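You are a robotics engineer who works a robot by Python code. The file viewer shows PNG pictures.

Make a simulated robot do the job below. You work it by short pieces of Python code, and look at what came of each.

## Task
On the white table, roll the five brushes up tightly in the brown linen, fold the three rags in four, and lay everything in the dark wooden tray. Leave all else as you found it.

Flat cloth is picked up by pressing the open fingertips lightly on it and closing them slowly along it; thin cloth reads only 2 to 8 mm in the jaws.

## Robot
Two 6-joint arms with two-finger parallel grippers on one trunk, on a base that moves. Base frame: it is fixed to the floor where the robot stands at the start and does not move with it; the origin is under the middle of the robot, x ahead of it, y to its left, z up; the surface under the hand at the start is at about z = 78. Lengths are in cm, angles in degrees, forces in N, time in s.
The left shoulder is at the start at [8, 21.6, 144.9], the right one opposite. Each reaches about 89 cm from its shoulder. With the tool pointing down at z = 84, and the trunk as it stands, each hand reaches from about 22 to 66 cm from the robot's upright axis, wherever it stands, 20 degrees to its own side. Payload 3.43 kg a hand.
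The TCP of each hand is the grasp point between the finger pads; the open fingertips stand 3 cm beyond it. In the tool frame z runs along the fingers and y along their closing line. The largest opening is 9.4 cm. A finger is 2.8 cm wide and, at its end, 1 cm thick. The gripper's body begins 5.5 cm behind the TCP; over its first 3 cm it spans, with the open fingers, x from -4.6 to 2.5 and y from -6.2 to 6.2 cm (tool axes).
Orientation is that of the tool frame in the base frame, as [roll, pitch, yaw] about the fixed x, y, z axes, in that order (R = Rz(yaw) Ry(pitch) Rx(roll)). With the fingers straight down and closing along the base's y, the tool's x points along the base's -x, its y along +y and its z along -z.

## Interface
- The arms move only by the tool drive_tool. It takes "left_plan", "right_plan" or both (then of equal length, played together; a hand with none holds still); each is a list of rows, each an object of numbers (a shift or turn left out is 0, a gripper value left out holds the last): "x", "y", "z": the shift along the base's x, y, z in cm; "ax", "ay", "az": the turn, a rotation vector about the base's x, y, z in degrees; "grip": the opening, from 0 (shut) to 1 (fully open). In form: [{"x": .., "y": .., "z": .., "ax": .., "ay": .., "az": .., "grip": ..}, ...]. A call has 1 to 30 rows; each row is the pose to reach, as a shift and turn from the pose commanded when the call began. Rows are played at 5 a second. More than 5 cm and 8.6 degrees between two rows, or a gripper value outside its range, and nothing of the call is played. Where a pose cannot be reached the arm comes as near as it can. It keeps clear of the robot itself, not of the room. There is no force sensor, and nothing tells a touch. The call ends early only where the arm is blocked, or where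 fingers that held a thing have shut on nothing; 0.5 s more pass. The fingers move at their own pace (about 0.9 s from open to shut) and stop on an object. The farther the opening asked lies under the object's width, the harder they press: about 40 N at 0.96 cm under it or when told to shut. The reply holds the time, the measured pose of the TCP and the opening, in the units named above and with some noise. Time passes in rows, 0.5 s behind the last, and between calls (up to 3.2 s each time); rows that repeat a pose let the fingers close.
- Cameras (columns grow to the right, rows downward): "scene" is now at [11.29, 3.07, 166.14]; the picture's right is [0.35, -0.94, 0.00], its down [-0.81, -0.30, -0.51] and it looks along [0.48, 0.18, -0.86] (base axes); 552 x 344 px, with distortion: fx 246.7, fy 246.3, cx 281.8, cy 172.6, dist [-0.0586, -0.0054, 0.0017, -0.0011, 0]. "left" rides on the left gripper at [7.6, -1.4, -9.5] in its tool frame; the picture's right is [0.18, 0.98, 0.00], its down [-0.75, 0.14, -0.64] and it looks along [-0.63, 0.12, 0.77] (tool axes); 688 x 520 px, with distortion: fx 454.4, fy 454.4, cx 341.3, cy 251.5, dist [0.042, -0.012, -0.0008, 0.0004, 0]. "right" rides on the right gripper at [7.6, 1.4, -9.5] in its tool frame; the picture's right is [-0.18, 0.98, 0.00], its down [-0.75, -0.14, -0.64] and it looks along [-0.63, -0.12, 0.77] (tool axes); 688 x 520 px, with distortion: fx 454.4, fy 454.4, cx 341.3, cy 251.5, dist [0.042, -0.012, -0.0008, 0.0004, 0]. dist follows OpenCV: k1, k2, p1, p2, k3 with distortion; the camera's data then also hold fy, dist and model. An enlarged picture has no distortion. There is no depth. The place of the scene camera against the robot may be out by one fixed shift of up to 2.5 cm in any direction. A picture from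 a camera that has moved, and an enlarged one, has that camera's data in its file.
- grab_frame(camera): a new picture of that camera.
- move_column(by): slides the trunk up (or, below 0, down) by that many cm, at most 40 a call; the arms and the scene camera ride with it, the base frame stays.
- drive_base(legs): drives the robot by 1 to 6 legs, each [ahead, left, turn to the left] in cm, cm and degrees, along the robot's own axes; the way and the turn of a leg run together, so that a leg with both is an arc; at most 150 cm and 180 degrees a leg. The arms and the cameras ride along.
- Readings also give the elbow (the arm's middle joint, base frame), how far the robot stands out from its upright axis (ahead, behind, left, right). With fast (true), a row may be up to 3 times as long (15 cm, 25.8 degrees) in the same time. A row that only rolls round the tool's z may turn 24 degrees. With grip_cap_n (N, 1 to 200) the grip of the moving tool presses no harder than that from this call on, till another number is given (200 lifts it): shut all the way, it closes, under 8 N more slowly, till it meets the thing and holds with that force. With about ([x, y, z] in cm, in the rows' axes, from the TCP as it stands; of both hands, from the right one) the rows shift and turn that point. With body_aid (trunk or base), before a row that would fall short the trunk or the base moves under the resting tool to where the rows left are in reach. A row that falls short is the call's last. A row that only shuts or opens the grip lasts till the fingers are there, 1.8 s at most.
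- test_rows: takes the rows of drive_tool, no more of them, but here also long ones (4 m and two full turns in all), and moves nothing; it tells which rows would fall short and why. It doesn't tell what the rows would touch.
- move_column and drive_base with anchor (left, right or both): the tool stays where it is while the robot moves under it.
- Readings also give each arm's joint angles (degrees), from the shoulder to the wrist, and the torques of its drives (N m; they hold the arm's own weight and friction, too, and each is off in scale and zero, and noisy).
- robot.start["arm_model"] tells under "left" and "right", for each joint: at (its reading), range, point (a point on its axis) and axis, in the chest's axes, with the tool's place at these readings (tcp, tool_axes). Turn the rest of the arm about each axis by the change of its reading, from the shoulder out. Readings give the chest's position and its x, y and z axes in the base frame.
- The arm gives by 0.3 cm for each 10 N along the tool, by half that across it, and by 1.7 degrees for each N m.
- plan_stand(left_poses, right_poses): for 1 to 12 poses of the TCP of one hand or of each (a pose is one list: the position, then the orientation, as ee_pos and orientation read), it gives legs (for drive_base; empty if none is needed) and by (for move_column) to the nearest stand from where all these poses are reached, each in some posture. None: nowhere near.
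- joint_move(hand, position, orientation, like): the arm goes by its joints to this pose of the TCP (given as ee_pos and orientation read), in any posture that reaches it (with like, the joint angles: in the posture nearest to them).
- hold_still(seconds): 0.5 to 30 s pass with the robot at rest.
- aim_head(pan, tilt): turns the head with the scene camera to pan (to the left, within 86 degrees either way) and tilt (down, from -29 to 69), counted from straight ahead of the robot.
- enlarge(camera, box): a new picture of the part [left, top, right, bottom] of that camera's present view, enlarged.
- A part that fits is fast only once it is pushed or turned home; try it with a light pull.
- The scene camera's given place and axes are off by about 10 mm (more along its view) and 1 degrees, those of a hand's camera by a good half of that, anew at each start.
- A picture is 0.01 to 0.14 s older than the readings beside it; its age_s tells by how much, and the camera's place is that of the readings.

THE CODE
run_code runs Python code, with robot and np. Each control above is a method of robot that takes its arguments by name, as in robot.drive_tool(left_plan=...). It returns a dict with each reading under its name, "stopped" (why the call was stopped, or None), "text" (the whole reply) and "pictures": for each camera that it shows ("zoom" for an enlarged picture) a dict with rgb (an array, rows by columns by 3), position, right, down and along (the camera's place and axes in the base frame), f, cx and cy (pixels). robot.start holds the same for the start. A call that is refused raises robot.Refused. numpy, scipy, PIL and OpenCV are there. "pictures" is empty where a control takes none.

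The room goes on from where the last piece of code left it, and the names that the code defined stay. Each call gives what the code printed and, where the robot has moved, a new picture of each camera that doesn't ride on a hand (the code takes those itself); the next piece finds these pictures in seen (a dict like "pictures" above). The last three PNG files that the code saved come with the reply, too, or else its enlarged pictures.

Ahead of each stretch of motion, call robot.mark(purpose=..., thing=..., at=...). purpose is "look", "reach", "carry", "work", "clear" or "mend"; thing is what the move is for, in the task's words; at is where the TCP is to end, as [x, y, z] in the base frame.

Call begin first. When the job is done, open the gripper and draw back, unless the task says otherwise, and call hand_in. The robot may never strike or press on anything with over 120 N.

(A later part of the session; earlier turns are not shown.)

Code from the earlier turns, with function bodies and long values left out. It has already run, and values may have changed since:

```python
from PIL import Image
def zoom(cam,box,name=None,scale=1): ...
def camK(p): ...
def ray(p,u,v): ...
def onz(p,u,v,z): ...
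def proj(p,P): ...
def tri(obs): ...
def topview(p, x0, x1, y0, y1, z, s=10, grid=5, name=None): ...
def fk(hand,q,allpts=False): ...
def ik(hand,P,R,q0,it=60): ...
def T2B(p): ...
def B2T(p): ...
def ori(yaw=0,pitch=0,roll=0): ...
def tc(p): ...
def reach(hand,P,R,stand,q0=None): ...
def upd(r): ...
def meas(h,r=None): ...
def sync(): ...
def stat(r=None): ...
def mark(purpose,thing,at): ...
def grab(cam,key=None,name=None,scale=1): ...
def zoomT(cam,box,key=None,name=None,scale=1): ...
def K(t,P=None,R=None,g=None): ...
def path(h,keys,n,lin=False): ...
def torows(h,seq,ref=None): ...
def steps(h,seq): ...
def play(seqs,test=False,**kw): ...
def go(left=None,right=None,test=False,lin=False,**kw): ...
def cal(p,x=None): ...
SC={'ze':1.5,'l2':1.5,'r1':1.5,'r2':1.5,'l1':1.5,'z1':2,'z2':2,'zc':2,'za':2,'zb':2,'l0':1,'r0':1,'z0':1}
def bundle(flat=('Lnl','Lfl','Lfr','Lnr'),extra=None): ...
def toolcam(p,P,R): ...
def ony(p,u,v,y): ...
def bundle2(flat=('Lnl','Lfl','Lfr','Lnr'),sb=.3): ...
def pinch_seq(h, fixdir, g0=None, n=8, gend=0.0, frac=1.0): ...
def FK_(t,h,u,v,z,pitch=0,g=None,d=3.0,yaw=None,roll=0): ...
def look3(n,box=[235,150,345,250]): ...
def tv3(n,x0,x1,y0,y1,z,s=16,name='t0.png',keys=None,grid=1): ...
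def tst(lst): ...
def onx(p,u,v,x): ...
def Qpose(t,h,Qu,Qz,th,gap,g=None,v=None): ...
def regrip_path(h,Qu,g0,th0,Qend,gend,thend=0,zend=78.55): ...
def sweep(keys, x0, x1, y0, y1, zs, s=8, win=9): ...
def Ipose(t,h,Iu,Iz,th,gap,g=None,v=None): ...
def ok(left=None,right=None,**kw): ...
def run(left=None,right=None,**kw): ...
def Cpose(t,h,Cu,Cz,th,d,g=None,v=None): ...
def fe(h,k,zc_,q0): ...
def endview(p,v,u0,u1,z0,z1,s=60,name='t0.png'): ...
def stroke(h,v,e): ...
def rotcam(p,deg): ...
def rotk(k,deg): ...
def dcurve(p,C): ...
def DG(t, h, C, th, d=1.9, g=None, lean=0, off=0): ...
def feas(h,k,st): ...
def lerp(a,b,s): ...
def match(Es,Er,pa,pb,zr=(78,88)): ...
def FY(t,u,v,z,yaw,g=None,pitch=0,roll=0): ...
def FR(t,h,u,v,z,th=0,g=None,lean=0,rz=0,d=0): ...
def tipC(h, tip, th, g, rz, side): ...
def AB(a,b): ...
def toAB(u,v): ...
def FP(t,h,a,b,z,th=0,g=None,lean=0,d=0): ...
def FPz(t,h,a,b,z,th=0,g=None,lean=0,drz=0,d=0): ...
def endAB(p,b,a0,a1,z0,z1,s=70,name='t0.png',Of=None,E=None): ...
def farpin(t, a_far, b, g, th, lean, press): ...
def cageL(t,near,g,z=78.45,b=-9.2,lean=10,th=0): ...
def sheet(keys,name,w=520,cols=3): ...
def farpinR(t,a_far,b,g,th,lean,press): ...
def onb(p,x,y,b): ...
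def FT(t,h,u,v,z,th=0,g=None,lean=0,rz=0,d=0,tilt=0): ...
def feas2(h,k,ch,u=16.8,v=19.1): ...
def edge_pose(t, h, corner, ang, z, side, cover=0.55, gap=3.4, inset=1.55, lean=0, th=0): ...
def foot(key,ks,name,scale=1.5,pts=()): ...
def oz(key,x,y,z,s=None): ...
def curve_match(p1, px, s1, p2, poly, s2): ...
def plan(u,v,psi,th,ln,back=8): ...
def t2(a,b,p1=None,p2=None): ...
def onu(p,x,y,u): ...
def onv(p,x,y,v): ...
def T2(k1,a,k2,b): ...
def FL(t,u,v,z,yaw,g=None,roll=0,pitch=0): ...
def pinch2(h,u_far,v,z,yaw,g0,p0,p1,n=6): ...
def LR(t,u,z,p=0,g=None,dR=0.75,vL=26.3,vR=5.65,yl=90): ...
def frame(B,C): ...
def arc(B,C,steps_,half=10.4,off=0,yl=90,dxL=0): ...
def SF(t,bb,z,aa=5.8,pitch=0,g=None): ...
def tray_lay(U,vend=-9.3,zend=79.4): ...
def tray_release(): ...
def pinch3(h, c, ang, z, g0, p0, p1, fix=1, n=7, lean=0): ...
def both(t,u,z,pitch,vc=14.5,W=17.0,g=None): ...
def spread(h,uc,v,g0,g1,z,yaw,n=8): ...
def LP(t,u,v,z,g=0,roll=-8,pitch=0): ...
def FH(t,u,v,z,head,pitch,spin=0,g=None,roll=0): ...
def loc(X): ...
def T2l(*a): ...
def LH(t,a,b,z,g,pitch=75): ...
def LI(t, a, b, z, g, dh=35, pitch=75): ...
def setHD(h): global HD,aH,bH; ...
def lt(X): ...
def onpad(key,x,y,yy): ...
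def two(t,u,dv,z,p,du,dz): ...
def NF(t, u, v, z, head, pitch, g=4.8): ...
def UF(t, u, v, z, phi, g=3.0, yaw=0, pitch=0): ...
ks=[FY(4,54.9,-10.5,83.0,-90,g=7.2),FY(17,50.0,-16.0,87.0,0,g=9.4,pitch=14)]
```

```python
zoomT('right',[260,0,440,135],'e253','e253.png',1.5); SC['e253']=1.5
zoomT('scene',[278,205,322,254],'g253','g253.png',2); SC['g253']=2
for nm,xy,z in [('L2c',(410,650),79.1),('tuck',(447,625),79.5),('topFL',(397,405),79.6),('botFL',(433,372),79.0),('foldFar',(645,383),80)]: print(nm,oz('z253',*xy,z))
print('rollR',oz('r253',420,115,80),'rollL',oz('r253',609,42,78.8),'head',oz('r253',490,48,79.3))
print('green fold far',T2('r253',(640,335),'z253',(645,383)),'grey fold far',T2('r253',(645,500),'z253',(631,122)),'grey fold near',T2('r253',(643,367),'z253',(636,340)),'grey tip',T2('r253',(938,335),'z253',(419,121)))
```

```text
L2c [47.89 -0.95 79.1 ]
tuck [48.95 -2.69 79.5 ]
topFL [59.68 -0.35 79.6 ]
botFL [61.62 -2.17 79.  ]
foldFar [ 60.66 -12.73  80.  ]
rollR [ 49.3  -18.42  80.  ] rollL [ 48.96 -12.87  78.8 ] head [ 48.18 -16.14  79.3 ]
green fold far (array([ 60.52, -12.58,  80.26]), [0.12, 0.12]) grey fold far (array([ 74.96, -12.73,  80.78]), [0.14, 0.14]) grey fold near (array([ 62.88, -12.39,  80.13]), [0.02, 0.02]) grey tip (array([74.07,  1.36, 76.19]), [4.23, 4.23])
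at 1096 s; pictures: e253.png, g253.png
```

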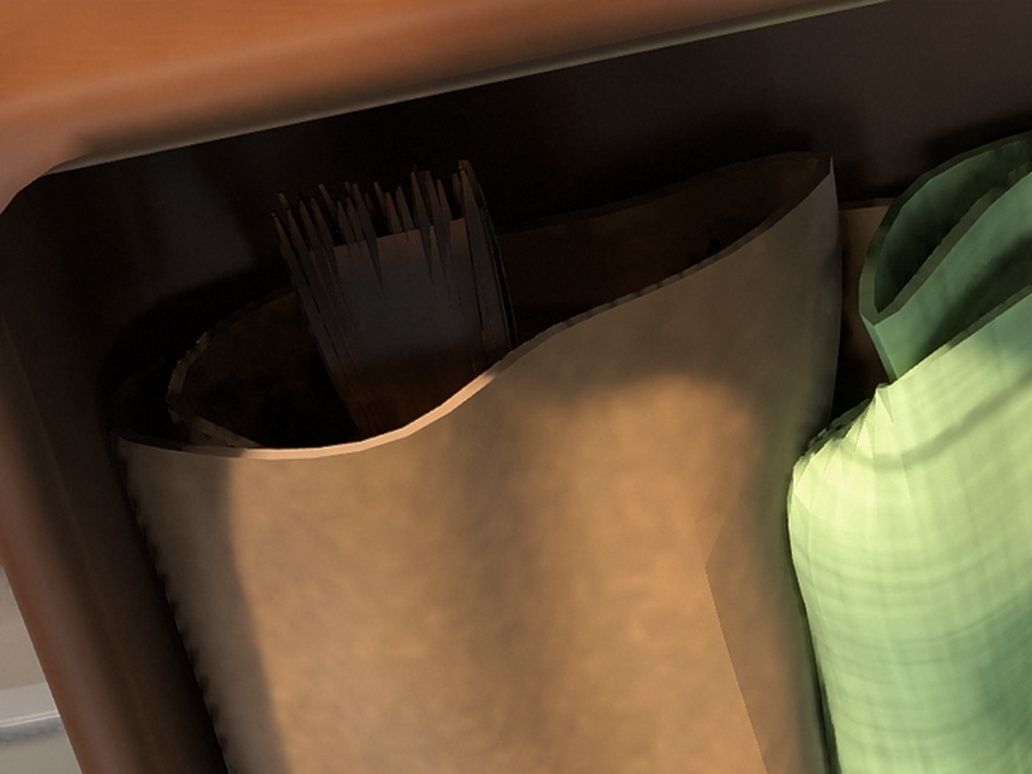

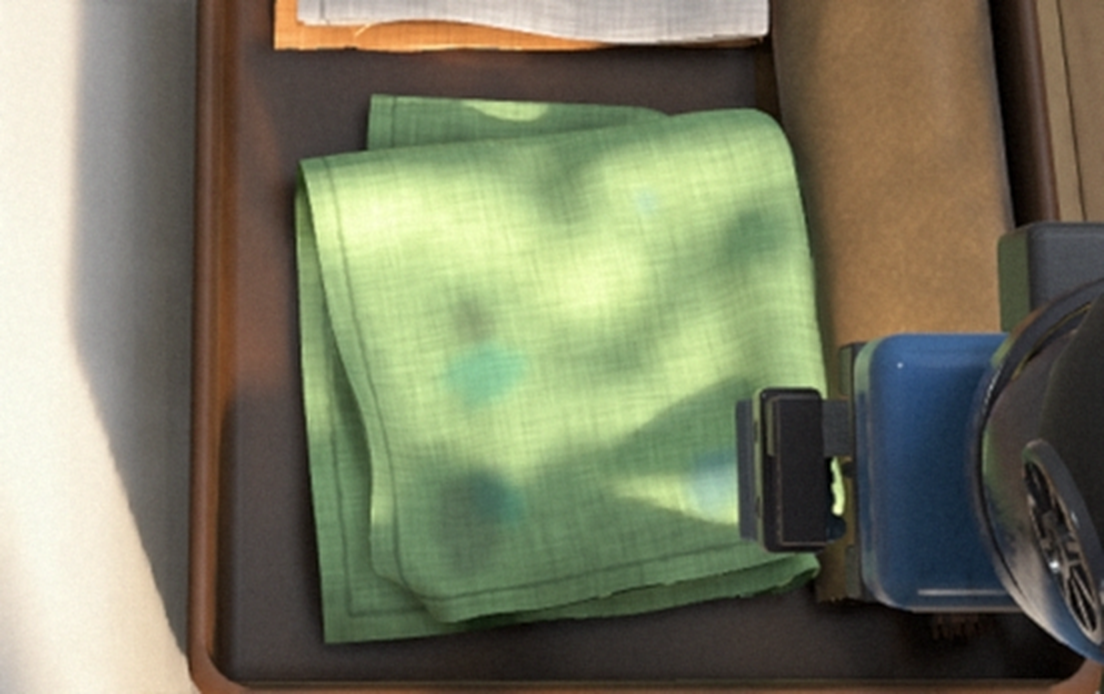

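```python
Rk=[FY(14,42,-29,98,0,g=9.4,pitch=24)]
Lk=[FY(14,50,36,100,-70,g=9.4,pitch=24)]
print(ok(Lk,Rk))
mark('clear','dark wooden tray',Rk[-1]['P'])
run(Lk,Rk)
stat()
zoomT('scene',[262,160,352,262],'z254','z254.png',2); SC['z254']=2
zoomT('scene',[0,105,345,275],'w254','w254.png',2); SC['w254']=2
Image.fromarray(robot.start['pictures']['scene']['rgb']).resize((1104,688),Image.BICUBIC).save('start.png')
```

```text
left hand would fall short: row 12, 13, 14 (row 12: the arm would meet the robot's body; short by 1.5 cm and 2.0 degrees; no clear posture reaches the last pose from here; it does with the base -7.1 cm ahead and 7.1 to the left; it does with the tool turned by [3.0, 15.0, 3.0] degrees about the base axes; with body_aid the robot looks for a place from which the rows are in reach)
right hand would fall short: row 9, 10, 11, 12, 13, 14 (row 9: the arm would meet the robot's body; short by 1.4 cm and 1.0 degrees; no clear posture reaches the last pose from here; it does with the base -7.1 cm ahead and -7.1 to the left; it does with the tool turned by [-27.0, -6.0, -12.0] degrees about the base axes; with body_aid the robot looks for a place from which the rows are in reach)
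False
left hand would fall short: row 12, 13, 14 (row 12: the arm would meet the robot's body; short by 1.5 cm and 2.0 degrees; no clear posture reaches the last pose from here; it does with the base -7.1 cm ahead and 7.1 to the left; it does with the tool turned by [3.0, 15.0, 3.0] degrees about the base axes; with body_aid the robot looks for a place from which the rows are in reach)
right hand would fall short: row 9, 10, 11, 12, 13, 14 (row 9: the arm would meet the robot's body; short by 1.4 cm and 1.0 degrees; no clear posture reaches the last pose from here; it does with the base -7.1 cm ahead and -7.1 to the left; it does with the tool turned by [-27.0, -6.0, -12.0] degrees about the base axes; with body_aid the robot looks for a place from which the rows are in reach)
Traceback (most recent call last):
  File "code436", line 5, in <module>
    run(Lk,Rk)
    ~~~^^^^^^^
  File "code58", line 17, in run
    if not ok(left,right,**kw): raise Exception('plan refused')
                                ^^^^^^^^^^^^^^^^^^^^^^^^^^^^^^^
Exception: plan refused
at 1096 s; pictures: scene
```

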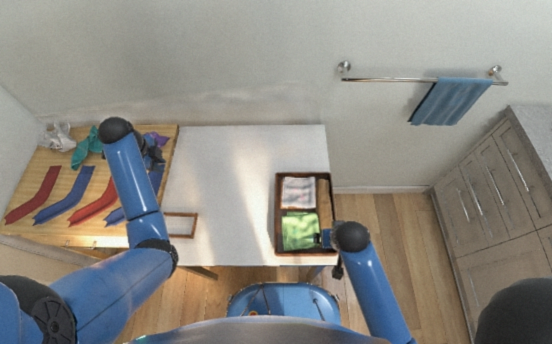

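```python
Rk=[FY(12,55,-34,98,0,g=9.4,pitch=18)]
Lk=[FY(12,62,39,100,-80,g=9.4,pitch=20)]
if ok(Lk,Rk):
    mark('clear','dark wooden tray',Rk[-1]['P'])
    run(Lk,Rk)
stat()
zoomT('scene',[262,160,352,262],'z254','z254.png',2); SC['z254']=2
zoomT('scene',[0,105,345,275],'w254','w254.png',2); SC['w254']=2
Image.fromarray(robot.start['pictures']['scene']['rgb']).resize((1104,688),Image.BICUBIC).save('start.png')
```

```text
left [ 60.91  39.   102.88] zax [ 0.34  0.   -0.94] xax [-0.17  0.98 -0.06] gap 9.34 q [  32    1    0  123   11 -106 -108] tq [-0.57, 8.58, 0.37, 8.2, 0.1, 0.6, 0.04]
right [ 54.02 -34.03 100.89] zax [ 0.31  0.   -0.95] xax [-0.95 -0.01 -0.31] gap 9.4 q [  30  -13    0  133    9 -104  -27] tq [-0.12, 2.81, -0.8, 6.15, 0.07, 0.38, 0.08]
t 1098.9 stopped None chest [ 18.3   -0.27 143.91] [17.95, 3.68, 12.5]
at 1099 s; pictures: scene, z254.png, w254.png, start.png
```

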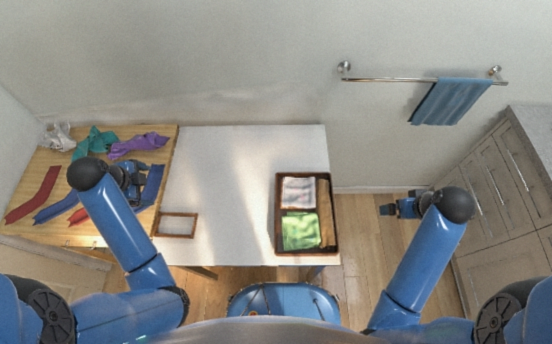

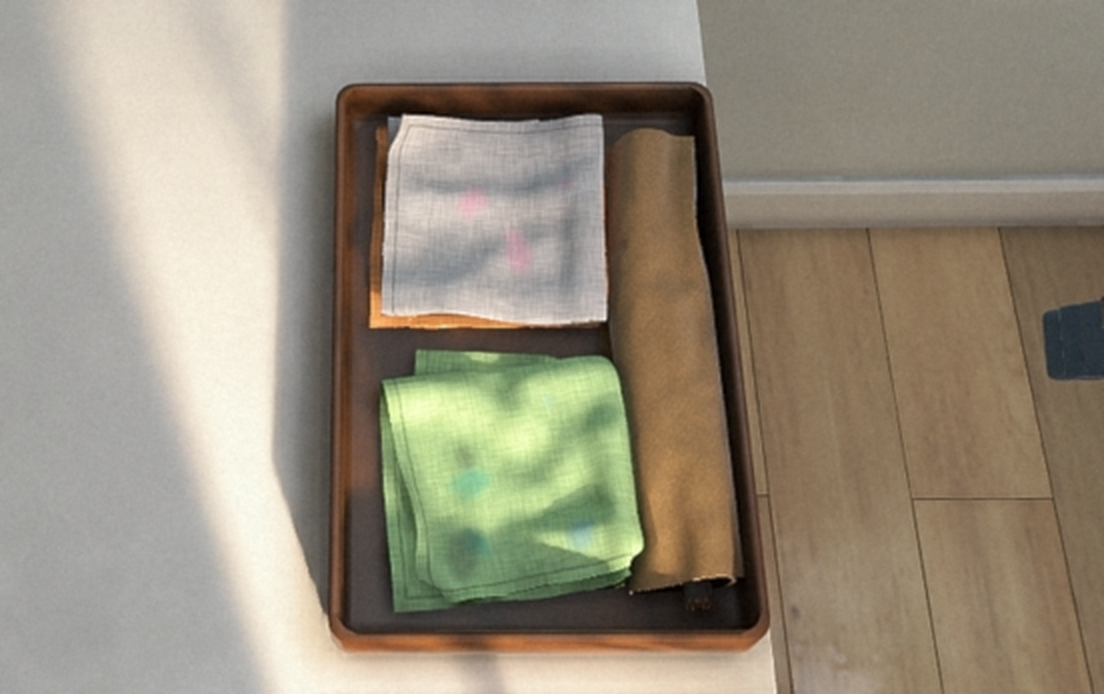

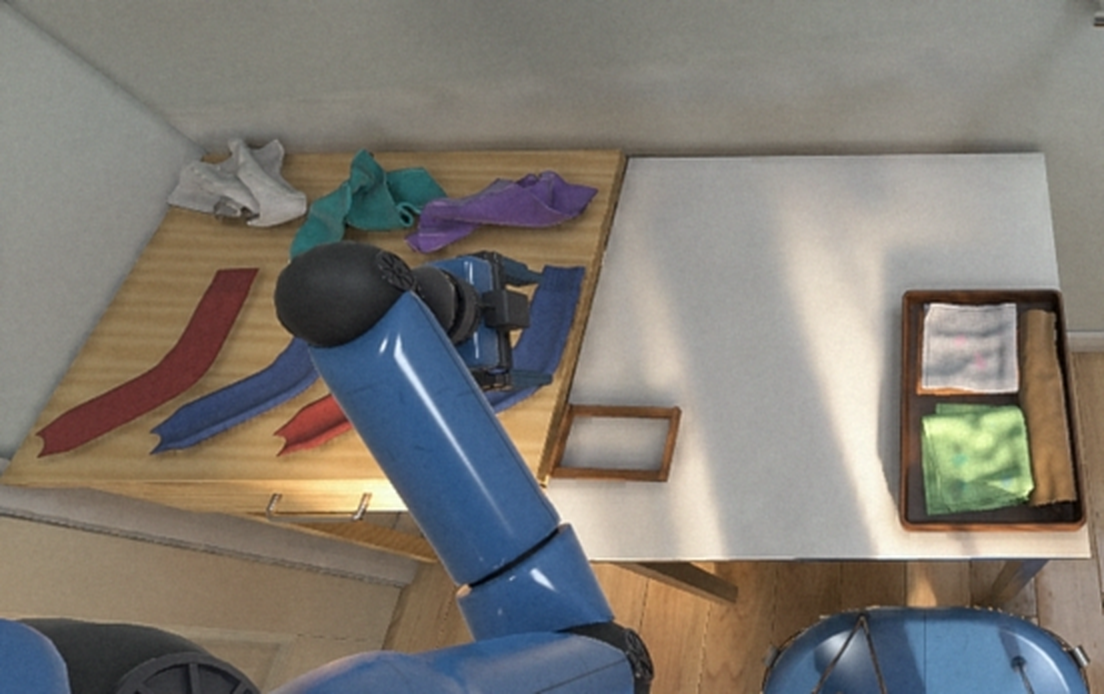

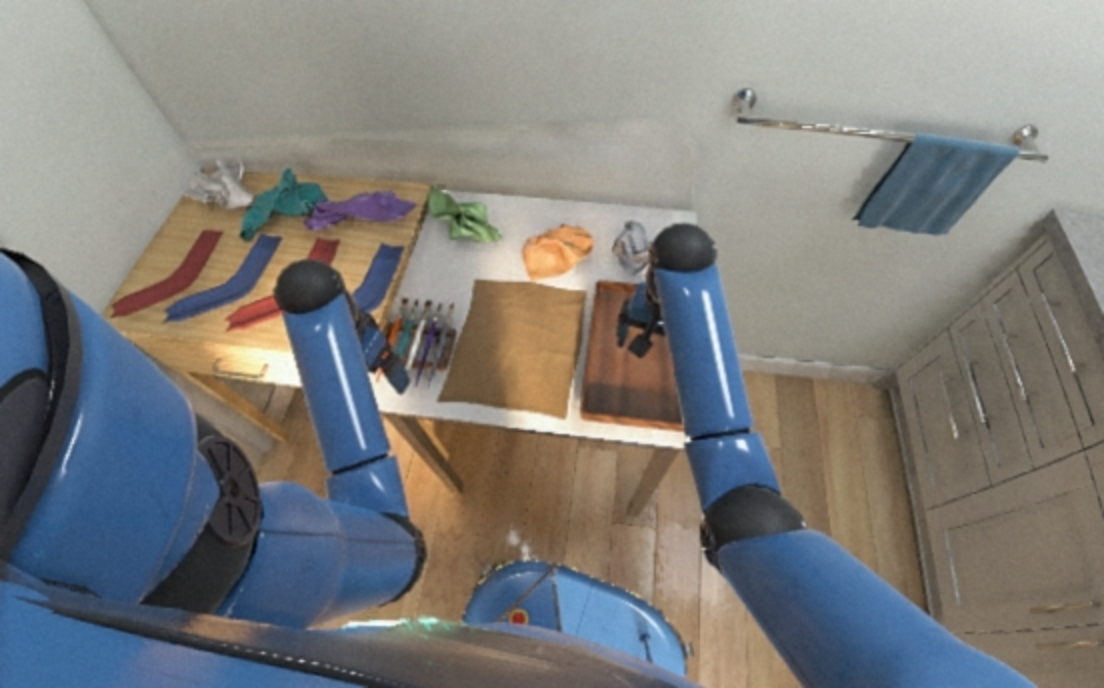

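```python
p0=tc(robot.start['pictures']['scene']); p0['cam']='scene'
for nm,xy,z in [('tray NL',(582,417),81.5),('tray FL',(597,283),81.5),('rack NR',(446,372),79.8),('rack FR',(456,330),79.8)]: print('start',nm,onz(p0,xy[0]/2,xy[1]/2,z))
for nm,xy,z in [('tray NL',(902,528),81.5),('tray FL',(903,292),81.5),('rack NR',(668,481),79.8),('rack FR',(681,408),79.8)]: print('now',nm,oz('w254',*xy,z))
```

```text
start tray NL [46.8   1.93 81.5 ]
start tray FL [78.09  2.33 81.5 ]
start rack NR [53.32 29.71 79.8 ]
start rack FR [63.21 30.17 79.8 ]
now tray NL [45.84  1.92 81.5 ]
now tray FL [76.35  2.2  81.5 ]
now rack NR [51.59 30.03 79.8 ]
now rack FR [60.72 29.99 79.8 ]
at 1099 s; pictures: none, as the robot has not moved
```

Request:
hand_in()

```text
Handed in.
```

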